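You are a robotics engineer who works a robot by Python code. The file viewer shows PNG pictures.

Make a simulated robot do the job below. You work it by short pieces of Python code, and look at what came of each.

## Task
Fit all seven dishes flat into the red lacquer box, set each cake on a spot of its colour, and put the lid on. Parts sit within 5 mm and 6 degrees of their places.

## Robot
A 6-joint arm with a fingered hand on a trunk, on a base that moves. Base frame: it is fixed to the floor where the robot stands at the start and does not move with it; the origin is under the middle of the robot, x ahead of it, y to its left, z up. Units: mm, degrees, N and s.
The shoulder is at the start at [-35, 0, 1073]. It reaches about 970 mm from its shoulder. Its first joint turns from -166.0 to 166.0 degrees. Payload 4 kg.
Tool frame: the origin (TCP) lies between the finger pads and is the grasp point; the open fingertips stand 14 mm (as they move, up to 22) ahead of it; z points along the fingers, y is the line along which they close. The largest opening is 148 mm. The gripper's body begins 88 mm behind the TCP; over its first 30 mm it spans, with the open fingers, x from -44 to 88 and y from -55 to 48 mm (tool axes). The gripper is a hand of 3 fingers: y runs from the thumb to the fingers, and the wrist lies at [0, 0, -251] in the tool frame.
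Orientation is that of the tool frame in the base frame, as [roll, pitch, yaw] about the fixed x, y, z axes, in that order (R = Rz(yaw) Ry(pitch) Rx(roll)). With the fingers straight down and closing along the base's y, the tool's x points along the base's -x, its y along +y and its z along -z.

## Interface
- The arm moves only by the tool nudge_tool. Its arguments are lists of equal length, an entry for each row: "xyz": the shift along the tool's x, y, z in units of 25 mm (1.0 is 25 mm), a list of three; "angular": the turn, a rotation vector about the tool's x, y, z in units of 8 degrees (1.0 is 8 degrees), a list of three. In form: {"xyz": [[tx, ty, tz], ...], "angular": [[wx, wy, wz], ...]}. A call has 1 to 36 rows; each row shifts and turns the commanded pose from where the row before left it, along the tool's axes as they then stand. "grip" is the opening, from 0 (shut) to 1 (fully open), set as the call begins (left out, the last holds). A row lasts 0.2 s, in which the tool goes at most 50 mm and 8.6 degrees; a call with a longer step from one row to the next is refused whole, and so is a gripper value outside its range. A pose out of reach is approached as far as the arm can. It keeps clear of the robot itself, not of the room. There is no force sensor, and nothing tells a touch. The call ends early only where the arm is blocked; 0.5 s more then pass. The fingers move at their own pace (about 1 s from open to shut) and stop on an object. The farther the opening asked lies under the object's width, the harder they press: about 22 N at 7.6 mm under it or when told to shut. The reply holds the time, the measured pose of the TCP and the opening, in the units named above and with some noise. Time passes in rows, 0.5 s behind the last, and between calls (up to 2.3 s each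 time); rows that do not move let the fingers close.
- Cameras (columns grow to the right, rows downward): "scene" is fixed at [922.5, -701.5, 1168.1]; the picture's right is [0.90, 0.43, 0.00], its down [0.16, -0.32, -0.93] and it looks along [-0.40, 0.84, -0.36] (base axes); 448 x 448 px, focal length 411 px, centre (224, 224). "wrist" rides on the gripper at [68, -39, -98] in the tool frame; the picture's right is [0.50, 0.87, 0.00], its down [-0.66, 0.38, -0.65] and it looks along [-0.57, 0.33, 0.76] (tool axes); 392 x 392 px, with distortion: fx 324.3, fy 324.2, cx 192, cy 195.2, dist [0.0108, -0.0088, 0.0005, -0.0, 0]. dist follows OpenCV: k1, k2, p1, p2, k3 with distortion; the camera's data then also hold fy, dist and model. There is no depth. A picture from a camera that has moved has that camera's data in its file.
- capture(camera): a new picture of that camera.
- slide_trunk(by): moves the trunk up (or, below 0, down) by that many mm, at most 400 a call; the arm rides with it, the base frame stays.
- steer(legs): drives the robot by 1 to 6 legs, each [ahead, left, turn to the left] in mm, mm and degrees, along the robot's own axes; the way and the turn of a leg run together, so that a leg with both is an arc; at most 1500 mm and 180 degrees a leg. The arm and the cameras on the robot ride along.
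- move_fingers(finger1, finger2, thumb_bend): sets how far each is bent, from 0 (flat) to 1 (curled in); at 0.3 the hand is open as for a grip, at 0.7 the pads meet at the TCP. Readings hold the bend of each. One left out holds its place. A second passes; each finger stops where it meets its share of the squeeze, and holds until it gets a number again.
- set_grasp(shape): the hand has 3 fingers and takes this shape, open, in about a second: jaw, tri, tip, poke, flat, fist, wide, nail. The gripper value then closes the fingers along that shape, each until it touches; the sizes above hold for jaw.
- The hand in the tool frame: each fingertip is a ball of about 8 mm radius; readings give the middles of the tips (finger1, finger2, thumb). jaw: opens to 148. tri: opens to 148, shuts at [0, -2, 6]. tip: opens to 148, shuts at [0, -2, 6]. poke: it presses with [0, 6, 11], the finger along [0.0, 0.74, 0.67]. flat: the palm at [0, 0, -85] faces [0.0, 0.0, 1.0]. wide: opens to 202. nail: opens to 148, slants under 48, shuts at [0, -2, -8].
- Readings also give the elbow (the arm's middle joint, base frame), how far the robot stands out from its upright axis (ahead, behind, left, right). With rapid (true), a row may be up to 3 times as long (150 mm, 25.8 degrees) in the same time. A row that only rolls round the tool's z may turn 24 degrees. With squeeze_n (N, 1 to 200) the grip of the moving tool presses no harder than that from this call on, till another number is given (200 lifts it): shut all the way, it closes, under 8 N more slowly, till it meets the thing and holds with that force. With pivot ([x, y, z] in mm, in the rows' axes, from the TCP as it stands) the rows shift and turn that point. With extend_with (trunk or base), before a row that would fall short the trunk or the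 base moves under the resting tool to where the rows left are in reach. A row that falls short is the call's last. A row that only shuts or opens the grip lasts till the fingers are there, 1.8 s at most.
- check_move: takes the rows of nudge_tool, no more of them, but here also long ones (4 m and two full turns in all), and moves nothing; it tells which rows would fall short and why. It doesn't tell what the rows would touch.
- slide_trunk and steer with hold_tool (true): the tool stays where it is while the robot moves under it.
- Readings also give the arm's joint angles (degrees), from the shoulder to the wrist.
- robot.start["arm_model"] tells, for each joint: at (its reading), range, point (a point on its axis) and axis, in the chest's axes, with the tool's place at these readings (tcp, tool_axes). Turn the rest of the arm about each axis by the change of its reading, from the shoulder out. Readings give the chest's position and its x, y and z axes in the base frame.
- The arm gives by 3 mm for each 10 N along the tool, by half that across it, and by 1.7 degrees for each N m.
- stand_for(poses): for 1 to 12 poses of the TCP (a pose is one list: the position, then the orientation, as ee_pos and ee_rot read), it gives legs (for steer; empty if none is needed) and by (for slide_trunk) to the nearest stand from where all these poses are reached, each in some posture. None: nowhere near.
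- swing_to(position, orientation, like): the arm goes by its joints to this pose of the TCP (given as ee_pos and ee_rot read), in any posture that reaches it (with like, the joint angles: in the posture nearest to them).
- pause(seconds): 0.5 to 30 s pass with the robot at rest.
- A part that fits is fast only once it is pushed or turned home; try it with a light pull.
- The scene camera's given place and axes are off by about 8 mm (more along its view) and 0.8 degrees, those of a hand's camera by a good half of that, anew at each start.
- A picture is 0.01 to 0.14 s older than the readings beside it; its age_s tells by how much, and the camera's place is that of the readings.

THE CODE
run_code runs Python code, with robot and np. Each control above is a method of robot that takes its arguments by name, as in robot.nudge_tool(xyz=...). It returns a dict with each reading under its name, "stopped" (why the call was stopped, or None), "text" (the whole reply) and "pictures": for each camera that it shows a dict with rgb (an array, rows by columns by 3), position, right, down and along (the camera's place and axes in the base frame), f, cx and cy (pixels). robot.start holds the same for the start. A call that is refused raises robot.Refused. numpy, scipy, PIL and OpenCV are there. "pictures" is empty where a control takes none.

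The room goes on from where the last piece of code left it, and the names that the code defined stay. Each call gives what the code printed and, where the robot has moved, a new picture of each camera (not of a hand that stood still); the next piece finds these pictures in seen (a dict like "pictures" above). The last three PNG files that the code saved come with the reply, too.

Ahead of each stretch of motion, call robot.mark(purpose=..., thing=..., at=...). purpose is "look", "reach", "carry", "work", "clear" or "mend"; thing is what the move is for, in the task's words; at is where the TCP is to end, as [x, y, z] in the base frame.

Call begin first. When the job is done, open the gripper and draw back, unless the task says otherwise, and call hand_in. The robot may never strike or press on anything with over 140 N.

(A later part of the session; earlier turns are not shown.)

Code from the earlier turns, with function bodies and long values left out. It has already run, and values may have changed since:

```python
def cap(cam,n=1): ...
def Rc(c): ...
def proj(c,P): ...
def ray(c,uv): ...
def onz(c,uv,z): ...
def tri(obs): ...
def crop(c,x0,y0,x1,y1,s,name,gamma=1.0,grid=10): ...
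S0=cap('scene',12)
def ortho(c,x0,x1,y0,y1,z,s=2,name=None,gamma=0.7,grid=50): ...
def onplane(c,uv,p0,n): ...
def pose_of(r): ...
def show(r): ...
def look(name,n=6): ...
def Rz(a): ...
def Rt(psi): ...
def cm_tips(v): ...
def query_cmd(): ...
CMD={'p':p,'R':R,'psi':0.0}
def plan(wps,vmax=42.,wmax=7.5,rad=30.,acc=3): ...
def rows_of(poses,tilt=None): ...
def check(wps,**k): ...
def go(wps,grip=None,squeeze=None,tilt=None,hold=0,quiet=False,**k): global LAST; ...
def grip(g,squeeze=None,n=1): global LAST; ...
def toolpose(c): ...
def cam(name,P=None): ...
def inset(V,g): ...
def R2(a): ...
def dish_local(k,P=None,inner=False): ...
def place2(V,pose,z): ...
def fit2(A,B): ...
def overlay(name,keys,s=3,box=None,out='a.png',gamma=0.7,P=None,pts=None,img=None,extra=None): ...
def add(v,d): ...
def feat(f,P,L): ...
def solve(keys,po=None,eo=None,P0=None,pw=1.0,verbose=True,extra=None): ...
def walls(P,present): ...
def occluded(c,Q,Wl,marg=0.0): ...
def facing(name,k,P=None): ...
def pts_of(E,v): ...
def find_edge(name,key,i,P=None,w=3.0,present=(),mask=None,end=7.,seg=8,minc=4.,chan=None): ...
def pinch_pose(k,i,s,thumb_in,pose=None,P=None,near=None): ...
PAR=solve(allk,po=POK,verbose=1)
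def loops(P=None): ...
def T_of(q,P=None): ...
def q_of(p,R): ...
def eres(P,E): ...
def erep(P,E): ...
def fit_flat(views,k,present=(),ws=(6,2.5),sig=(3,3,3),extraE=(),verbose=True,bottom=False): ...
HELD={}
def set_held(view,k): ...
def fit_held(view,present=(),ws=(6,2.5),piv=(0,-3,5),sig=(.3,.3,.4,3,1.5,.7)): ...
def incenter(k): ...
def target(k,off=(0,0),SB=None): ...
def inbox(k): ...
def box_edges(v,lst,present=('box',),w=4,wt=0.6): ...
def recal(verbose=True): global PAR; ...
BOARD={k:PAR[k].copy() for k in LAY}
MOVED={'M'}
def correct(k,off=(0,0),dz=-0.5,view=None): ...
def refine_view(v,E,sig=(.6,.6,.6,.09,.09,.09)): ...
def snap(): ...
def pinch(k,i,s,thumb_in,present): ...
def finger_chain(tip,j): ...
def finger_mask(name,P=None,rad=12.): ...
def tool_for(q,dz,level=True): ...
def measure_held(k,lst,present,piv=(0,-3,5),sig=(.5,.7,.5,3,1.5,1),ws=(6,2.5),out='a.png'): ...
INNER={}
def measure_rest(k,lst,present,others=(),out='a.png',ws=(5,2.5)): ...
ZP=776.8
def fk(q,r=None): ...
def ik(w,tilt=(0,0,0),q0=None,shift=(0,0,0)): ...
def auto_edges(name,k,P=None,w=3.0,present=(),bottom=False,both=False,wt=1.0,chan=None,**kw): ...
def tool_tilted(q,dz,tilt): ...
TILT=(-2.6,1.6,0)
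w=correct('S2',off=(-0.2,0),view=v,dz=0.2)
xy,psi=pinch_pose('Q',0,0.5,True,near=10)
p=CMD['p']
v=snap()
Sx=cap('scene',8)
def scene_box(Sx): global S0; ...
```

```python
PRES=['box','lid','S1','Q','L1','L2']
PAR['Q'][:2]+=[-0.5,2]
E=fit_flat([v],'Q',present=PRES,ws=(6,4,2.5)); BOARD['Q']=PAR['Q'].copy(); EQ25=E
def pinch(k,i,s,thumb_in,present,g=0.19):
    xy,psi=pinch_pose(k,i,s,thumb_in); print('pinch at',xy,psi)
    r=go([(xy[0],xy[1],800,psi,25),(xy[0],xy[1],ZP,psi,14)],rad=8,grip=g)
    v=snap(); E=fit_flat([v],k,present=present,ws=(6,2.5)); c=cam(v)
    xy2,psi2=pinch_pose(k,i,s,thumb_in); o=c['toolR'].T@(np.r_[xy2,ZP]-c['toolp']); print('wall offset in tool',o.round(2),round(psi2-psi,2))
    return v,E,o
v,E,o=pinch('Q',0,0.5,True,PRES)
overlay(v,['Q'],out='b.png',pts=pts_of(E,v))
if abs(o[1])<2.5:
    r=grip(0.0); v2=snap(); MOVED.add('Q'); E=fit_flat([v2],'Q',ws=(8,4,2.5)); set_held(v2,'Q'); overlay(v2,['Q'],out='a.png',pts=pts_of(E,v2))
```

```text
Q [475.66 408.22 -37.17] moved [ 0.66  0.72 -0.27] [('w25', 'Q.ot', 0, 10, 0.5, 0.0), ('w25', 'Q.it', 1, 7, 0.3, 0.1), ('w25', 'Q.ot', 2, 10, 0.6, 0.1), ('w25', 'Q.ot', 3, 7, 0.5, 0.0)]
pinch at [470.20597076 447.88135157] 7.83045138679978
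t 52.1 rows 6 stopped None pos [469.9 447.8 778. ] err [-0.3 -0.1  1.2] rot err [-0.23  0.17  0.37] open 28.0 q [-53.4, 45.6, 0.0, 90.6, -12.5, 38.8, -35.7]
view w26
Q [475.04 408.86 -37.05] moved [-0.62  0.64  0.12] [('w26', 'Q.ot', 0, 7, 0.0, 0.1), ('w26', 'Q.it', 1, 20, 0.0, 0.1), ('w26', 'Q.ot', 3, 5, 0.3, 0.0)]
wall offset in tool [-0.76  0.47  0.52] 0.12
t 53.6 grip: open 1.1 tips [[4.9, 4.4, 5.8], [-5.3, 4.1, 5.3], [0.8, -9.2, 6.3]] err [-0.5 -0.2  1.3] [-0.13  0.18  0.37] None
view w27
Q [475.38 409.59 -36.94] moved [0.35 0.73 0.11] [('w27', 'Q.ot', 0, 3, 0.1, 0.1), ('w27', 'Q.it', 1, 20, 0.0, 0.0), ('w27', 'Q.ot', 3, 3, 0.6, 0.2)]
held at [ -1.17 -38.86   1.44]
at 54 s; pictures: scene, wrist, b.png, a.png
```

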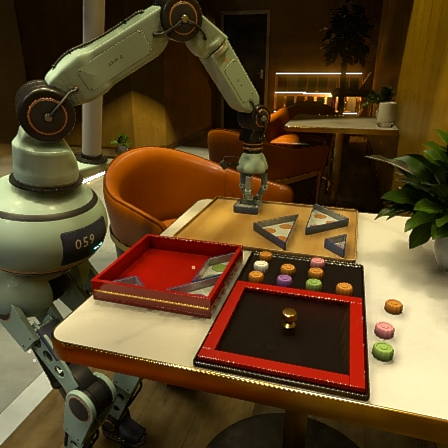

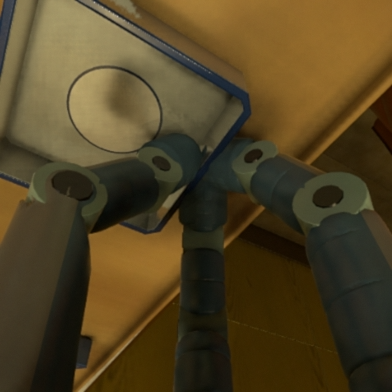

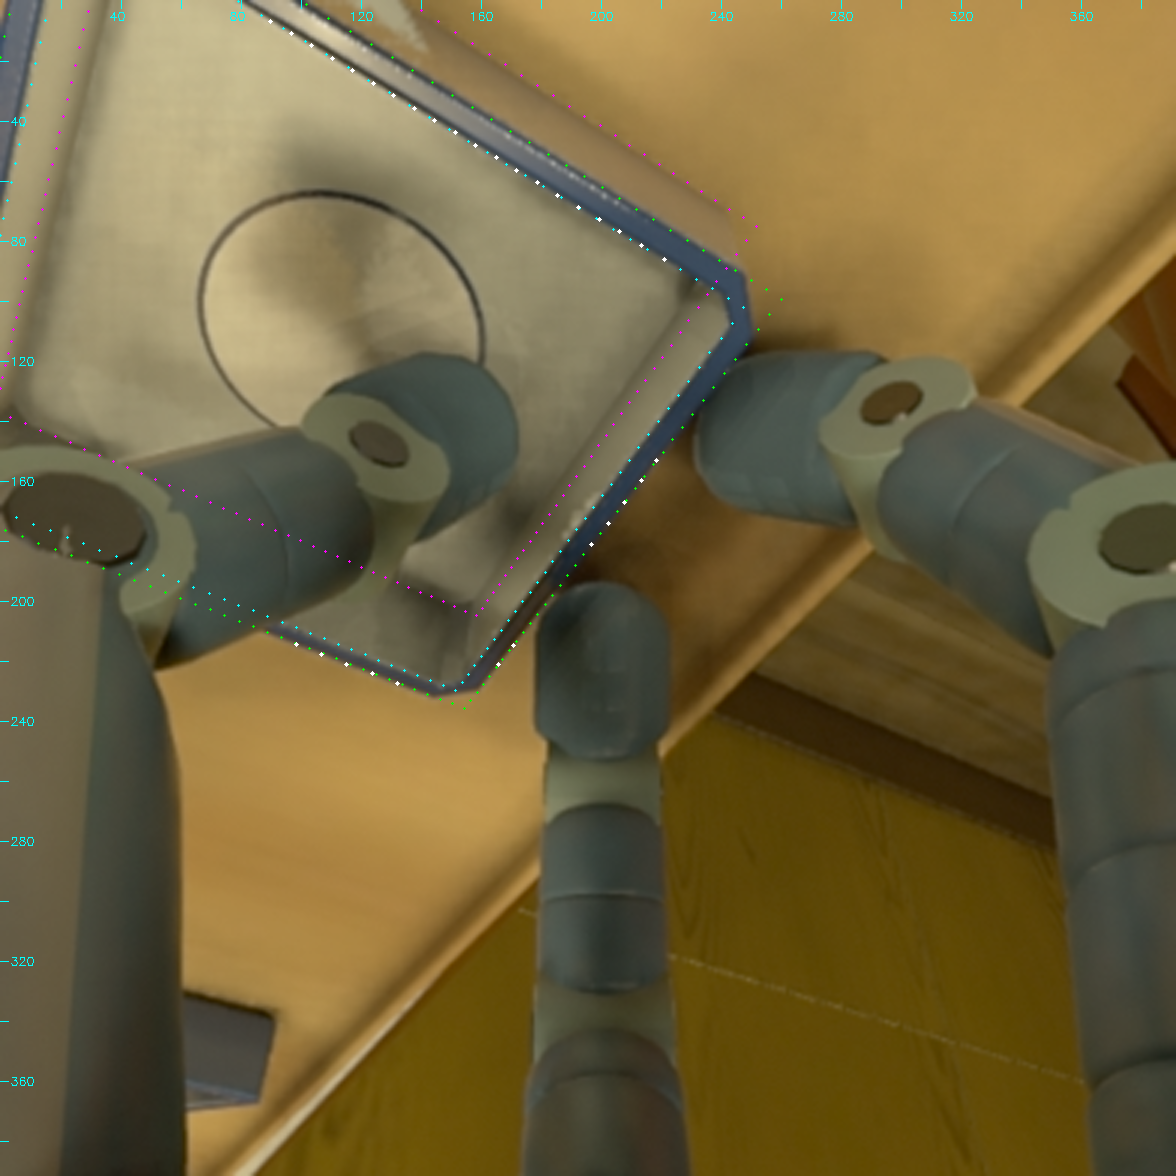

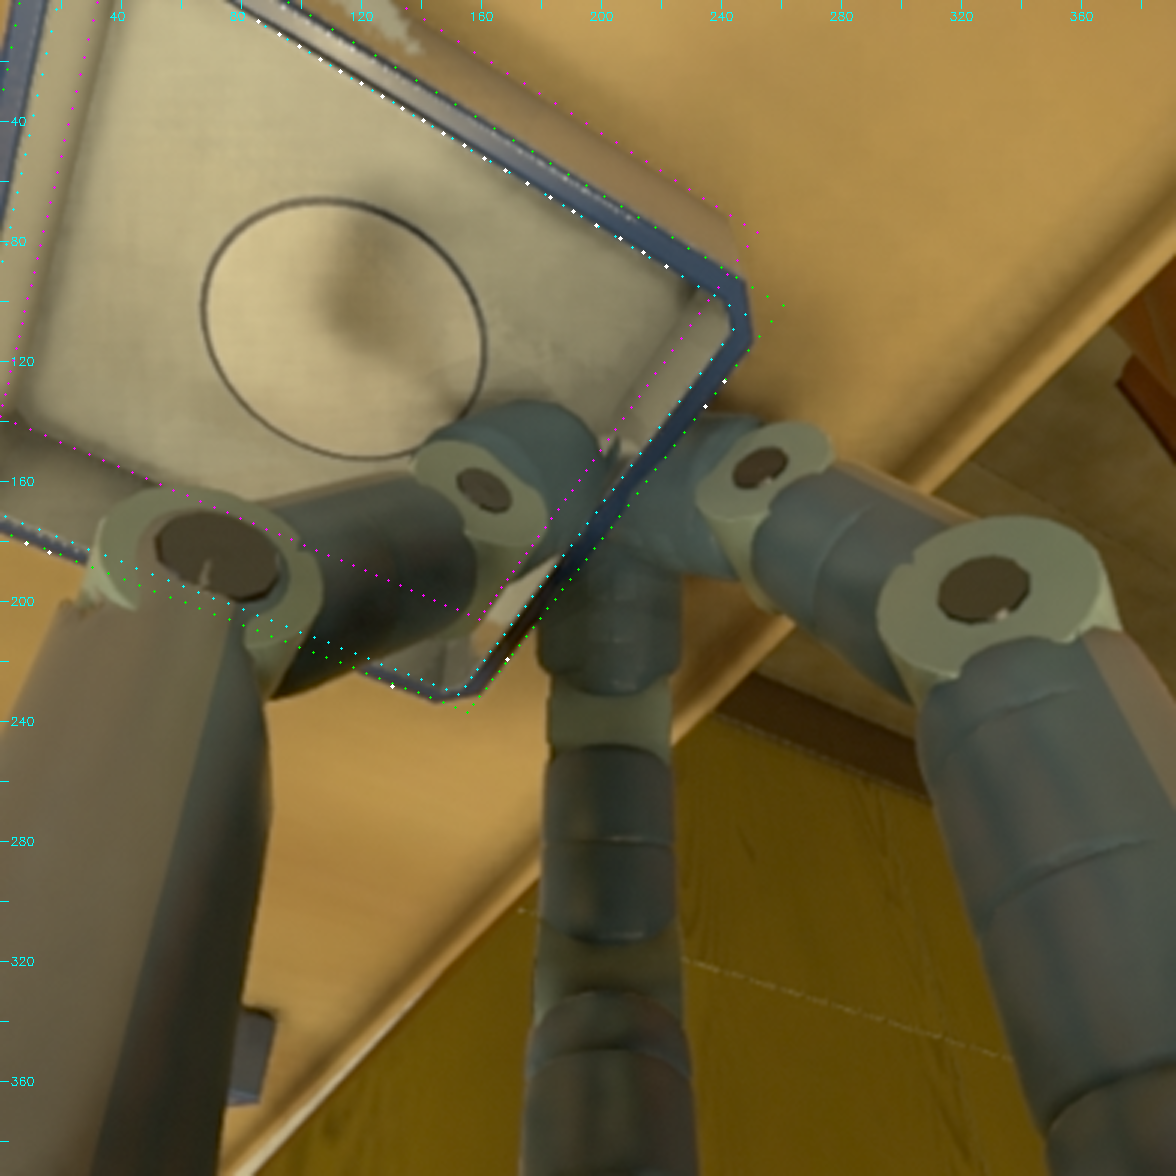

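```python
INNER['Q']=(2,); E=fit_flat([v2],'Q',ws=(4,2.5)); set_held(v2,'Q')
TILT=(-0.8,0.3,0); CMDpsi=CMD['psi']
w=tool_tilted(target('Q',(-1.5,5)),36,TILT); print(w,ik(w,TILT,q0=[13,25,0,134,10,12,-168]),ik(tool_tilted(target('Q'),0,TILT),TILT,q0=[13,25,0,134,10,12,-168]))
robot.mark(purpose='carry',thing='square dish',at=list(tool_for(target('Q'),0)[0][:3]))
p=CMD['p']
r=go([(p[0],p[1],835,CMD['psi'],25),(w[0],w[1],835,w[3],44),tuple(w)+(20,)],rad=25,tilt=TILT); print(r['fingertips'])
v=measure_held('Q',[('box.ot',3),('box.it',3),('box.it',2),('box.ot',2),('box.it',0),('box.it',1)],['box','M','P','S2','Q'],ws=(6,4,2))
```

```text
Q [475.46 409.09 -36.79] moved [ 0.07 -0.5   0.15] [('w27', 'Q.ot', 0, 4, 1.2, 0.4), ('w27', 'Q.it', 1, 20, 0.0, 0.1), ('w27', 'Q.it', 2, 6, 0.2, 0.1), ('w27', 'Q.ot', 3, 3, 0.4, 0.3)]
held at [ -1.17 -39.36   1.44]
[472.7710578  -78.94323299 816.07764866  54.45838496] (array([  12.5,   18.4,    0. ,  134.9,    4.2,   17.4, -161. ]), 0.0) (array([  13. ,   24.7,    0. ,  133.9,    6.3,   12.1, -163.6]), 0.0)
t 57.5 rows 17 stopped None pos [471.3 -79.3 816.3] err [-1.5 -0.4  0.2] rot err [ 0.17  0.03 -0.26] open 1.4 q [12.6, 18.2, 0.0, 135.4, 4.7, 17.1, -161.5]
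[[4.3, 4.1, 4.8], [-5.3, 4.1, 5.3], [0.8, -9.2, 6.3]]
view w28
slip [-0.19 -0.01 -1.12 -2.54 -0.79  1.27] pose [ 503.59 -101.61    7.99  815.22    1.56    1.94] [('w28', 'Q.ot', 0, 4, 0.2, 0.2), ('w28', 'Q.it', 1, 20, 0.0, 0.1), ('w28', 'Q.it', 2, 8, 0.1, 0.0), ('w28', 'Q.ot', 3, 3, -0.1, 0.2)]
view [ 1.4   0.24  0.15  0.07 -0.02 -0.01] [('w28', 'box.it', 3, 6, 0.1, 0.0), ('w28', 'box.it', 2, 22, 1.6, 0.1), ('w28', 'box.ot', 2, 22, -3.5, 0.3)]
view [ 1.03 -0.06 -0.7  -0.01  0.02 -0.03] [('w28', 'box.it', 3, 5, 0.1, 0.1), ('w28', 'box.it', 2, 22, 0.3, 0.1), ('w28', 'box.ot', 2, 18, -1.2, 2.0)]
in box [-2.49  4.36 -1.42] tilt [1.6 2. ] foot [37.5 37.4 34.1 34.1]
at 57 s; pictures: scene, wrist, a.png
```

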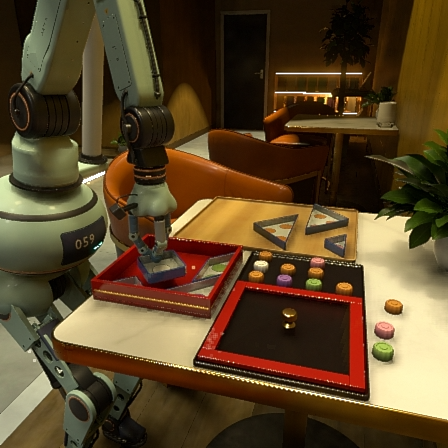

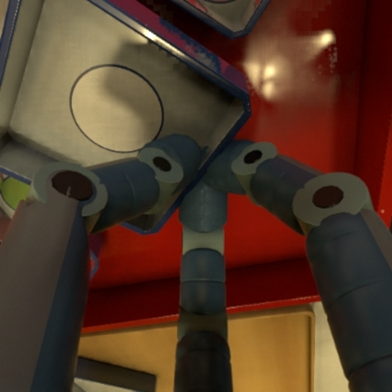

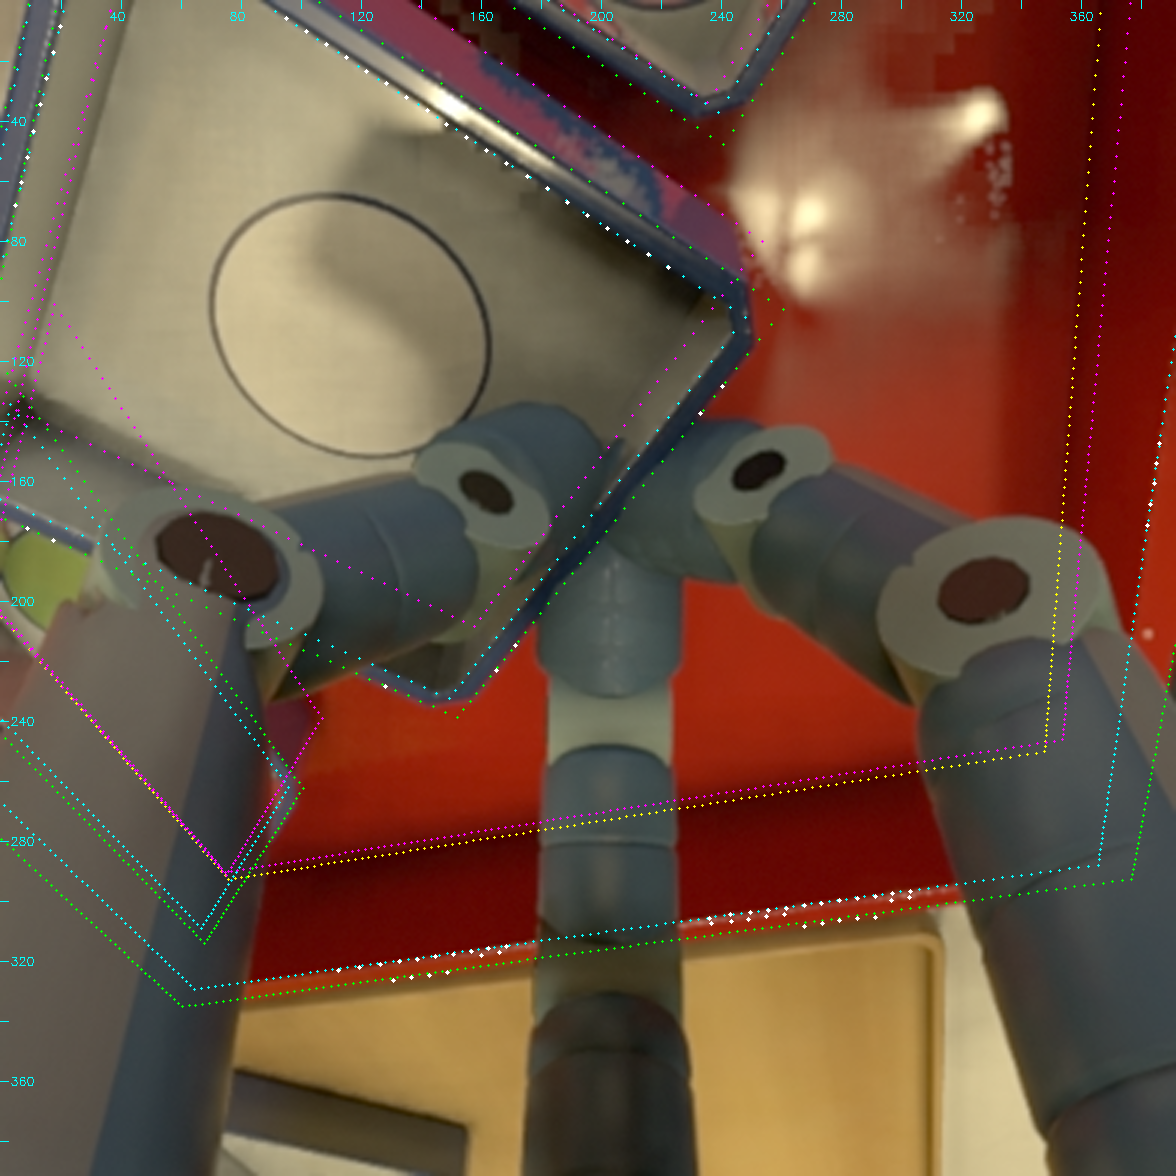

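```python
def box_edges(v,lst,present=('box',),w=4,wt=0.6):
    m=finger_mask(v); E=[]
    for key,i in lst:
        ch={'box.it':(-1,0.5,0.5),'box.ot':(0,1,0),'box.ob':(0,1,0.3),'box.if':(1,0,0)}[key]
        uv=find_edge(v,key,i,w=w,present=present,mask=m,end=3,seg=6,chan=ch)
        if len(uv)>1: E.append((v,key,i,uv,wt))
    return E
PAR['v_'+v]=np.zeros(6); Eb=box_edges(v,[('box.it',3),('box.it',2),('box.ot',2)],present=['box','Q'],w=3); refine_view(v,Eb)
E=fit_held(v,ws=(2,)); print(inbox('Q'))
E=fit_flat([v],'S2',present=['box','Q','S2'],ws=(4,2),sig=(1,1,.5)); print('S2',inbox('S2'))
w,TILT=tool_for(target('Q',(-1.2,3)),3.5); print(w,TILT,ik(w,TILT))
r=go([(w[0],w[1],w[2]+24,w[3],10),tuple(w)+(10,)],tilt=TILT,rad=3)
v=measure_held('Q',[('box.it',3),('box.it',2),('box.ot',2)],['box','M','P','S2','Q'],ws=(4,2))
```

```text
view [ 0.77 -0.24 -1.13 -0.02 -0.03 -0.  ] [('w28', 'box.it', 3, 7, -0.0, 0.1), ('w28', 'box.it', 2, 22, 0.3, 0.3), ('w28', 'box.ot', 2, 18, -0.3, 0.1)]
slip [ 0.01 -0.04 -0.18 -0.23 -0.05 -0.01] pose [ 504.39 -101.89    7.99  814.14    1.72    2.08] [('w28', 'Q.ot', 0, 4, 0.1, 0.1), ('w28', 'Q.it', 1, 19, 0.1, 0.1), ('w28', 'Q.it', 2, 8, 0.0, 0.0), ('w28', 'Q.ot', 3, 3, -0.0, 0.1)]
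[-2.73  4.19 -1.38]
S2 [ 459.49 -151.25   10.11  778.77] moved [-0.05 -0.74  0.39] [('w28', 'S2.ot', 0, 7, 0.1, 0.1), ('w28', 'S2.ot', 1, 3, 0.0, 0.1)]
S2 [ 0.19 -0.37  0.74]
[473.09084162 -80.92008279 782.1781138   55.71727863] [-2.45893506 -1.82130345  0.        ] (array([  11.8,   23.6,    0. ,  136.3,   -0.4,    8.3, -157.1]), 0.0)
t 58.9 rows 6 stopped None pos [472.6 -81.  783.1] err [-0.5 -0.1  0.9] rot err [0.11 0.15 0.  ] open 1.4 q [11.9, 23.5, 0.0, 136.5, 0.3, 8.2, -158.0]
view w29
slip [ 0.14  0.01 -0.15 -0.05  0.08 -0.03] pose [ 505.56 -104.93    9.43  782.65    0.08    0.16] [('w29', 'Q.ot', 0, 4, 0.1, 0.1), ('w29', 'Q.it', 1, 17, -0.0, 0.3), ('w29', 'Q.it', 2, 8, 0.0, 0.0), ('w29', 'Q.ot', 3, 3, -0.1, 0.1)]
view [ 0.04 -0.23 -0.49 -0.01 -0.04  0.02] [('w29', 'box.it', 2, 21, 0.3, 0.3), ('w29', 'box.ot', 2, 21, -0.2, 0.1)]
view [ 0.04 -0.23 -0.49 -0.01 -0.04  0.01] [('w29', 'box.it', 2, 21, 0.3, 0.3), ('w29', 'box.ot', 2, 21, -0.2, 0.1)]
in box [-2.07  0.77  0.07] tilt [0.1 0.1] foot [3.5 3.5 3.3 3.3]
at 59 s; pictures: scene, wrist, a.png
```

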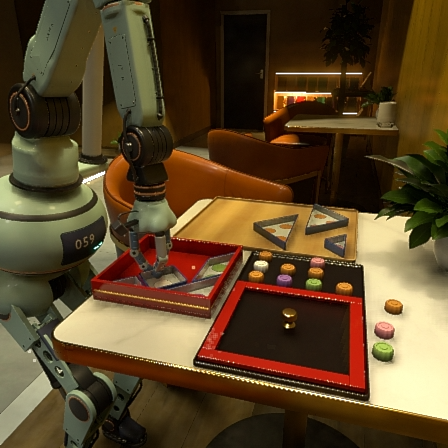

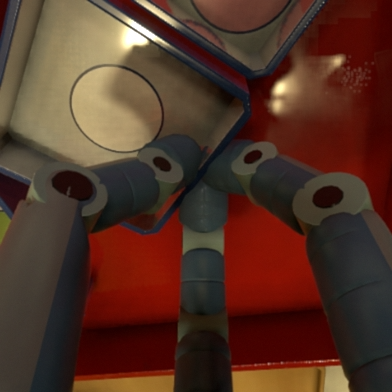

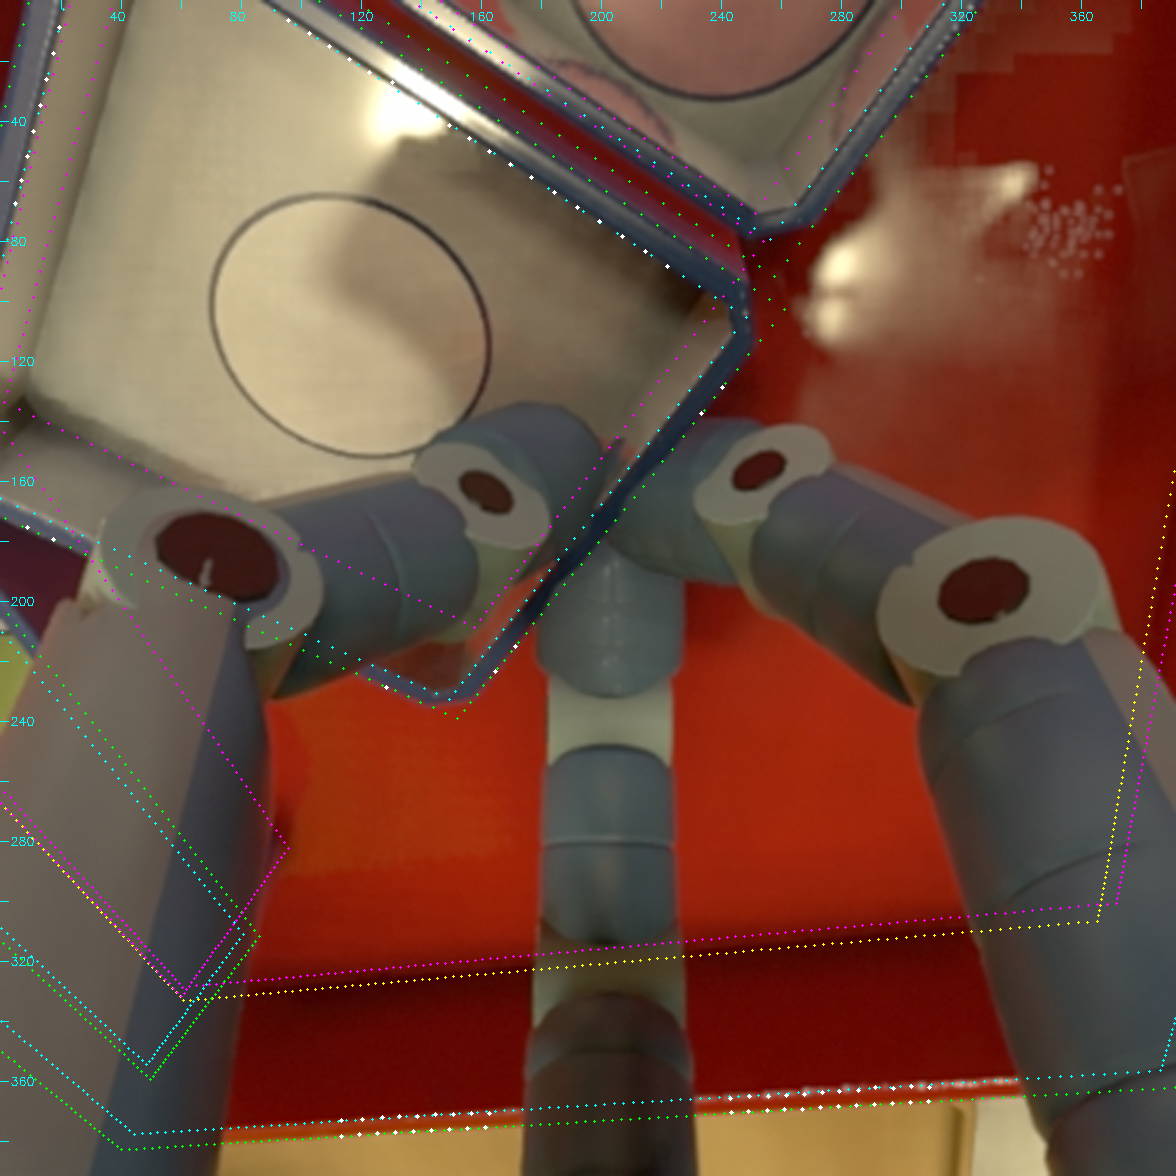

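```python
PRES=['box','M','P','S2','Q']
INNER['S2']=(0,)
En=auto_edges(v,'S2',w=6,present=PRES,end=9)+auto_edges(v,'P',w=4,present=PRES,end=9,seg=5); print(erep(PAR,En))
Eb=box_edges(v,[('box.it',2),('box.ot',2)],present=PRES,w=2.5)
refine_view(v,Eb+En); En=auto_edges(v,'S2',w=2.5,present=PRES,end=9)+auto_edges(v,'P',w=2.5,present=PRES,end=9,seg=5); refine_view(v,Eb+En)
E=fit_held(v,ws=(2,)); print(inbox('Q'))
overlay(v,PRES,out='a.png',pts=pts_of(E+En+Eb,v));
```

```text
[('w29', 'S2.it', 0, 7, 1.3, 3.1), ('w29', 'S2.ot', 1, 9, 0.2, 0.1)]
view [-0.1  -0.63 -0.39  0.01 -0.04 -0.  ] [('w29', 'box.it', 2, 21, 0.3, 0.3), ('w29', 'box.ot', 2, 21, -0.2, 0.1), ('w29', 'S2.it', 0, 7, 0.1, 3.1), ('w29', 'S2.ot', 1, 9, -0.0, 0.1)]
view [ 0.02 -0.49 -0.44  0.01 -0.04 -0.04] [('w29', 'box.it', 2, 21, 0.3, 0.3), ('w29', 'box.ot', 2, 21, -0.2, 0.1), ('w29', 'S2.it', 0, 10, 0.2, 0.9), ('w29', 'S2.ot', 1, 10, -0.0, 0.1)]
slip [ 0.02 -0.01 -0.05 -0.06  0.   -0.02] pose [ 505.57 -105.46    9.42  782.24    0.12    0.18] [('w29', 'Q.ot', 0, 4, 0.0, 0.1), ('w29', 'Q.it', 1, 17, -0.0, 0.3), ('w29', 'Q.it', 2, 8, 0.0, 0.0), ('w29', 'Q.ot', 3, 3, -0.0, 0.1)]
[-2.15  0.48  0.04]
at 59 s; pictures: a.png
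```

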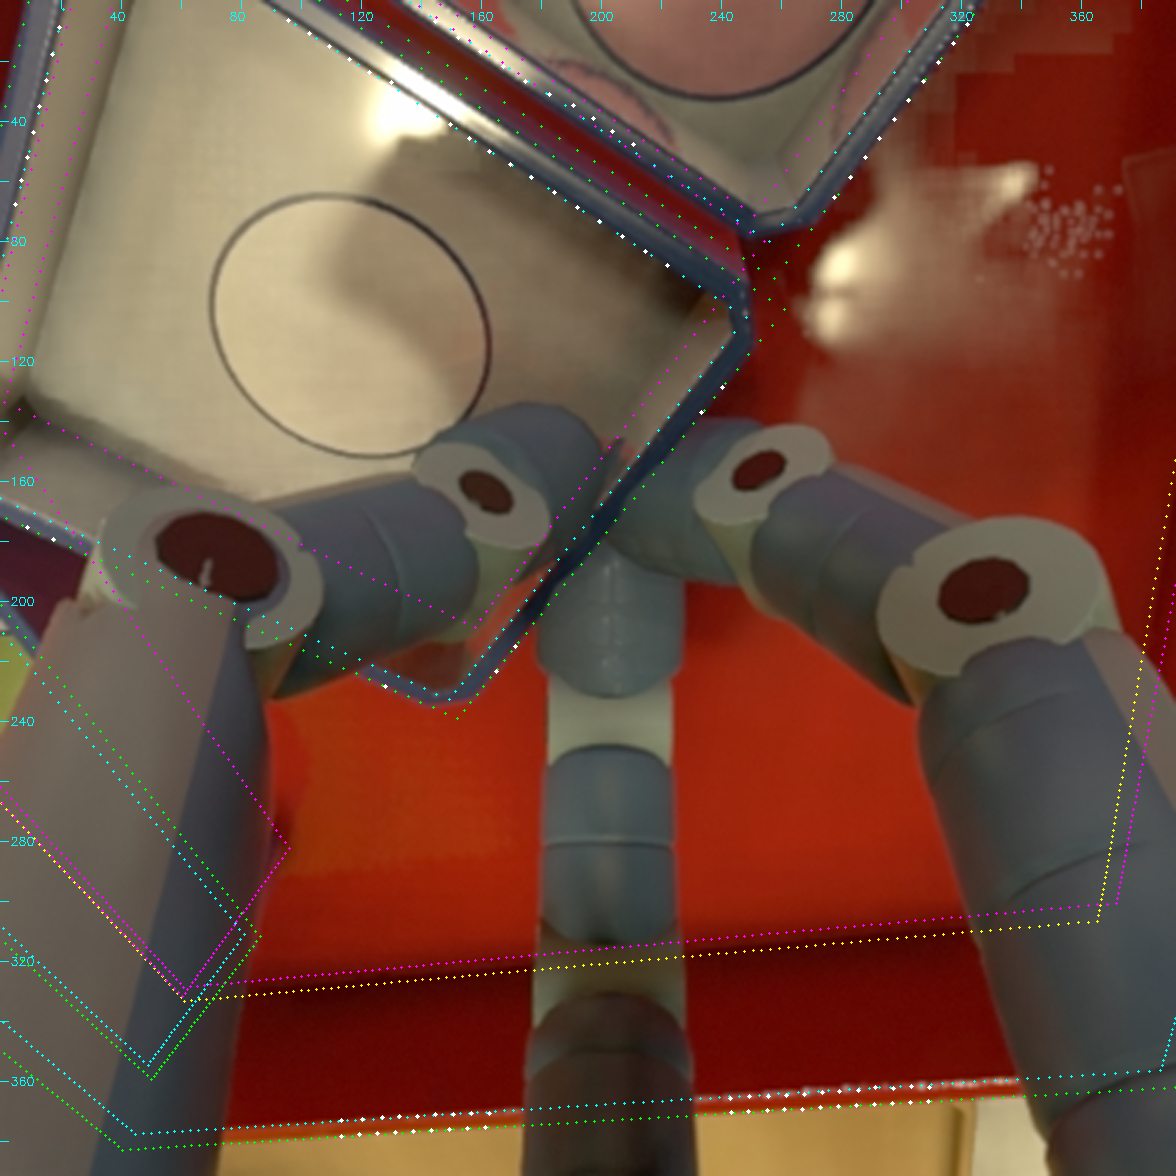

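```python
INNER['S2']=()
PAR['v_'+v]=np.zeros(6)
En=auto_edges(v,'S2',w=7,present=['box','S2'],end=9); print(erep(PAR,En))
refine_view(v,Eb+En); En=auto_edges(v,'S2',w=2.5,present=['box','S2'],end=9); refine_view(v,Eb+En)
E=fit_held(v,ws=(2,)); print(inbox('Q'))
overlay(v,PRES,out='a.png',pts=pts_of(E+En+Eb,v),box=(0,0,340,240),s=4);
```

```text
[('w29', 'S2.ot', 0, 15, -3.9, 0.1), ('w29', 'S2.ot', 1, 9, 1.2, 0.1)]
view [ 0.95  1.2  -0.93 -0.05 -0.04  0.01] [('w29', 'box.it', 2, 21, 0.3, 0.3), ('w29', 'box.ot', 2, 21, -0.2, 0.1), ('w29', 'S2.ot', 0, 15, -0.1, 0.1), ('w29', 'S2.ot', 1, 9, -0.0, 0.1)]
view [ 0.96  1.19 -0.93 -0.05 -0.04  0.01] [('w29', 'box.it', 2, 21, 0.3, 0.3), ('w29', 'box.ot', 2, 21, -0.2, 0.1), ('w29', 'S2.ot', 0, 15, -0.1, 0.1), ('w29', 'S2.ot', 1, 9, -0.0, 0.1)]
slip [ 0.01 -0.   -0.03 -0.04  0.   -0.01] pose [ 506.54 -103.74    9.48  781.78    0.08    0.21] [('w29', 'Q.ot', 0, 4, 0.0, 0.1), ('w29', 'Q.it', 1, 17, -0.0, 0.3), ('w29', 'Q.it', 2, 8, 0.0, 0.0), ('w29', 'Q.ot', 3, 3, -0.0, 0.1)]
[-0.92  2.01  0.1 ]
at 59 s; pictures: a.png
```

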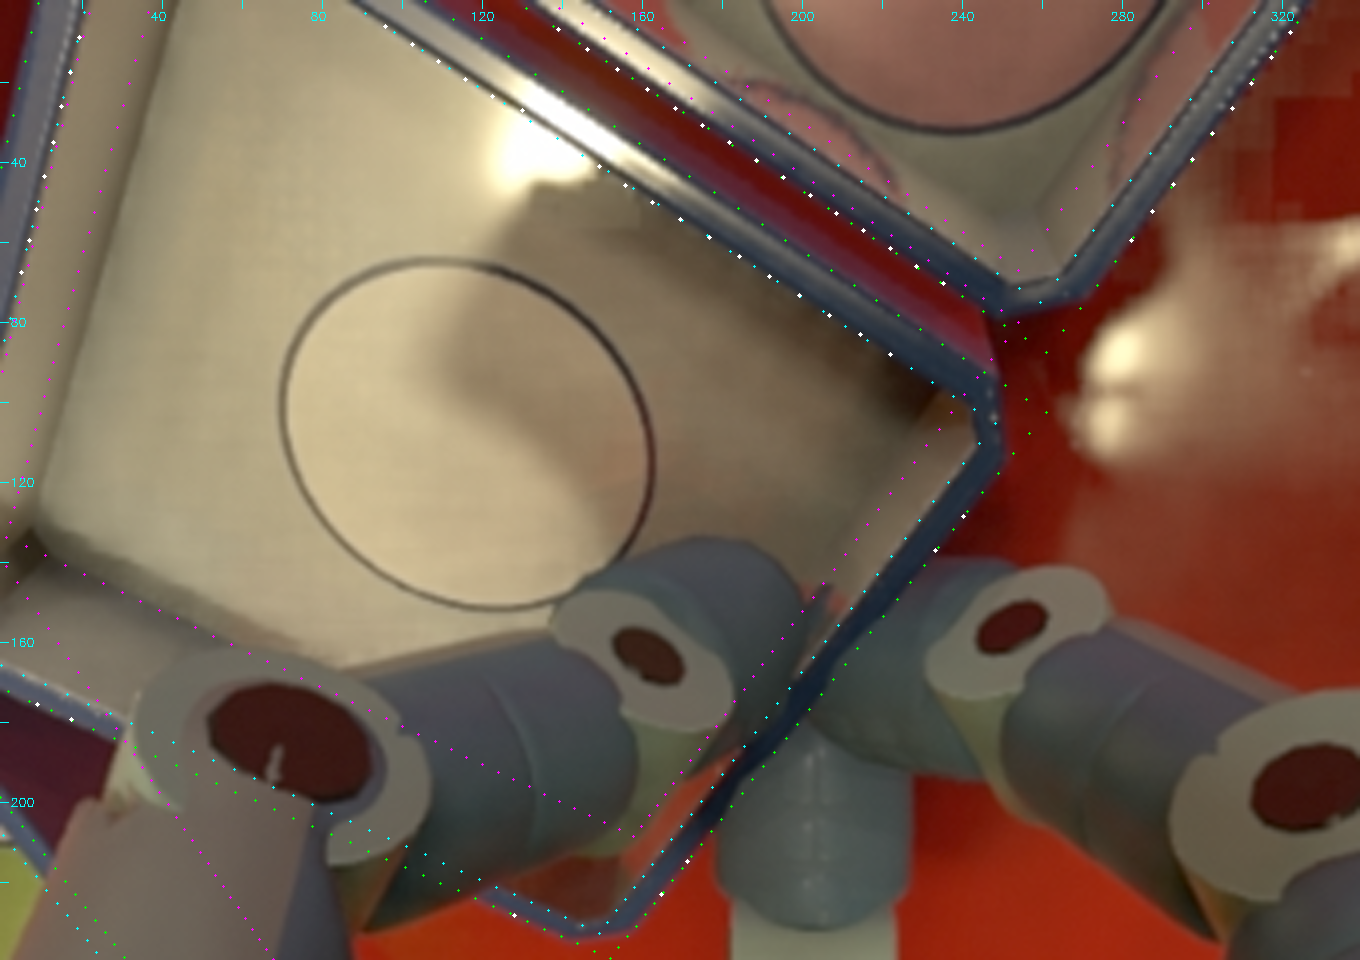

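```python
w=correct('Q',off=(0.1,-0.5),view=v,dz=-0.2)
r=go([(w[0],w[1],w[2]+1.5,w[3],4),w+(3,)],rad=1,acc=2,tilt=TILT)
def measure2(k,lst,present,anchors,held=True,out='a.png',wa=5):
    v=snap()
    if held: E=fit_held(v,ws=(4,2),sig=(.5,.7,.5,3,1.5,1))
    for wb,w2 in ((4,wa),(2.5,2.5)):
        Eb=box_edges(v,lst,present=present,w=wb); En=sum([auto_edges(v,a,w=w2,present=[p for p in present if p!=k],end=9,seg=6) for a in anchors],[]); refine_view(v,Eb+En)
    if held:
        c=cam(v); PAR[k]=q_of(c['toolp']+c['toolR']@HELD['p'],c['toolR']@HELD['R'])
        print('in box',inbox(k),'tilt',PAR[k][4:].round(1),'foot',(loops()[k+'.ob'][:,2]-PAR['boxd'][3]).round(1))
    else:
        PAR[k]=np.r_[PAR[k][:3],PAR['boxd'][3]+PAR['dd'][1]]; E=fit_flat([v],k,present=present,ws=(5,2.5),sig=(2,2,2)); print('in box',inbox(k))
    overlay(v,present,out=out,pts=pts_of(E+En+Eb,v)); return v
v=measure2('Q',[('box.it',2),('box.ot',2)],PRES,['S2'])
```

```text
correction [ 1.45 -2.25] -3.21 -0.1
t 60.0 rows 3 stopped None pos [474.4 -83.6 778.7] err [-0.1 -0.4 -0.3] rot err [0.11 0.16 0.11] open 1.4 q [12.2, 24.2, 0.0, 136.1, 0.6, 8.0, -158.5]
view w30
slip [ 0.02  0.   -0.03 -0.03  0.03  0.  ] pose [ 507.41 -105.78    9.34  779.93   -0.07    0.27] [('w30', 'Q.ot', 0, 4, -0.0, 0.1), ('w30', 'Q.it', 1, 17, -0.0, 0.2), ('w30', 'Q.it', 2, 8, 0.0, 0.0), ('w30', 'Q.ot', 3, 3, 0.0, 0.1)]
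view [ 1.06 -0.03 -0.75 -0.01 -0.06  0.05] [('w30', 'box.it', 2, 21, 0.4, 0.3), ('w30', 'box.ot', 2, 20, -0.2, 0.1), ('w30', 'S2.ot', 0, 22, -0.0, 0.1), ('w30', 'S2.ot', 1, 13, 0.1, 0.2)]
view [ 1.06 -0.03 -0.75 -0.01 -0.06  0.06] [('w30', 'box.it', 2, 21, 0.4, 0.3), ('w30', 'box.ot', 2, 19, -0.2, 0.1), ('w30', 'S2.ot', 0, 23, -0.0, 0.1), ('w30', 'S2.ot', 1, 14, 0.1, 0.2)]
in box [ 0.68 -0.32  0.02] tilt [-0.1  0.2] foot [0.4 0.7 0.5 0.2]
at 60 s; pictures: scene, wrist, a.png
```

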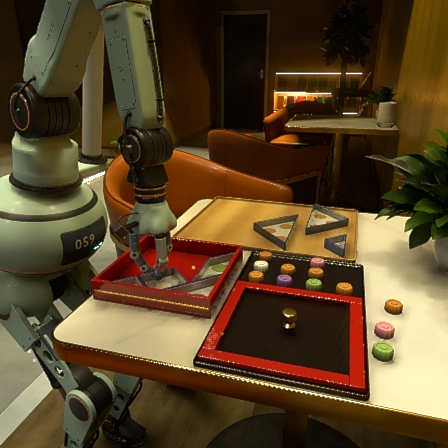

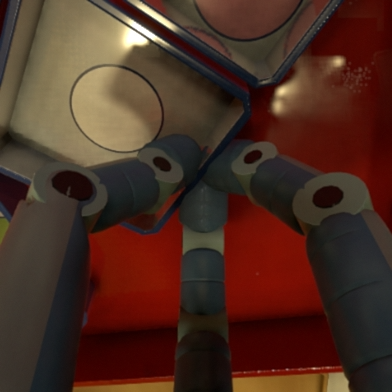

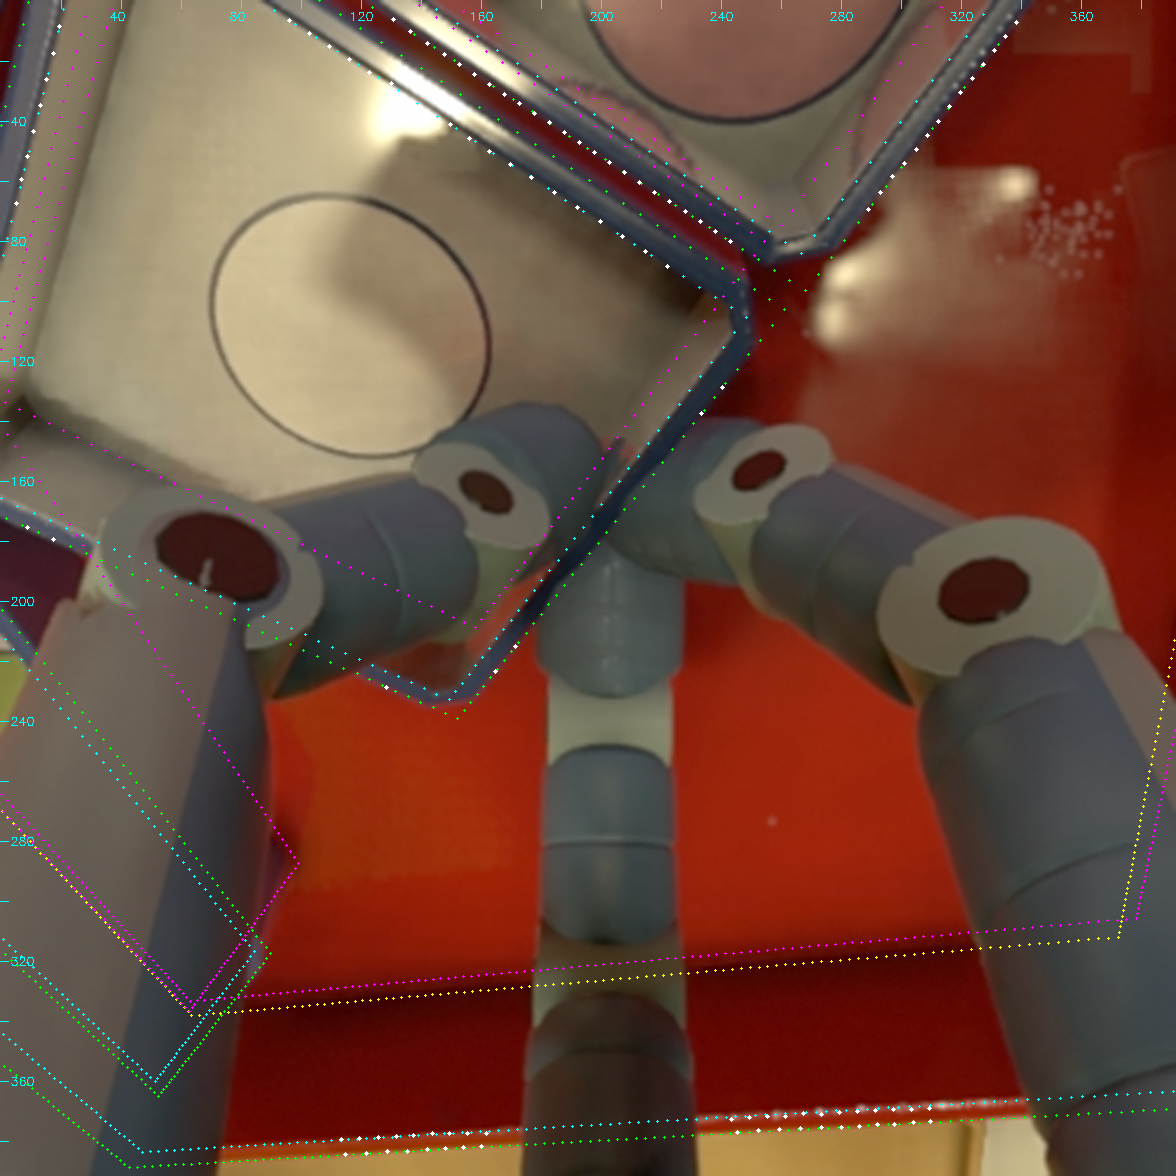

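```python
robot.mark(purpose='clear',thing='square dish',at=[CMD['p'][0],CMD['p'][1],830])
r=grip(0.18)
v=measure2('Q',[('box.it',2),('box.ot',2)],PRES,['S2'],held=False,out='b.png')
xy,psi=pinch_pose('S1',0,0.745,True,near=50); print(xy,psi,ik([xy[0],xy[1],777,psi]))
robot.mark(purpose='reach',thing='second small triangle dish',at=[xy[0],xy[1],776])
p=CMD['p']
r=go([(p[0],p[1],835,CMD['psi'],22),(xy[0],xy[1],840,psi,44)],rad=30)
v=snap(); overlay(v,['S1','L1','L2'],out='a.png');
```

```text
t 61.1 grip: open 28.7 tips [[17.8, 9.8, 6.0], [-17.8, 10.6, 5.5], [-0.3, -21.5, 6.0]] err [-0.2 -0.5  0. ] [-0.09  0.05  0.21] None
view w31
view [ 0.98 -0.16 -0.67 -0.   -0.07  0.05] [('w31', 'box.it', 2, 26, 0.3, 0.3), ('w31', 'box.ot', 2, 24, -0.2, 0.1), ('w31', 'S2.ot', 0, 22, -0.0, 0.1), ('w31', 'S2.ot', 1, 13, 0.0, 0.2)]
view [ 0.98 -0.16 -0.67 -0.   -0.07  0.06] [('w31', 'box.it', 2, 25, 0.3, 0.3), ('w31', 'box.ot', 2, 24, -0.2, 0.1), ('w31', 'S2.ot', 0, 23, -0.0, 0.1), ('w31', 'S2.ot', 1, 14, -0.0, 0.2)]
Q [ 508.73 -106.21    9.64  778.77] moved [ 0.24 -0.43  0.24] [('w31', 'Q.ot', 0, 6, 0.0, 0.1), ('w31', 'Q.it', 1, 18, -0.0, 0.2), ('w31', 'Q.it', 2, 8, 0.0, 0.1), ('w31', 'Q.ot', 3, 4, -0.1, 0.0)]
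in box [ 0.85 -0.78  0.26]
[755.31054819 247.48901102] 53.619565147843986 (array([ -22. ,   57.5,    0. ,   57.1,   -4.3,   56.5, -119.7]), 0.0)
t 64.3 rows 14 stopped None pos [754.7 249.8 840. ] err [-0.6  2.3  0. ] rot err [-0.02  0.14 -0.02] open 28.8 q [-22.5, 51.8, 0.0, 57.8, -4.2, 61.8, -119.6]
view w32
at 64 s; pictures: scene, wrist, b.png, a.png
```

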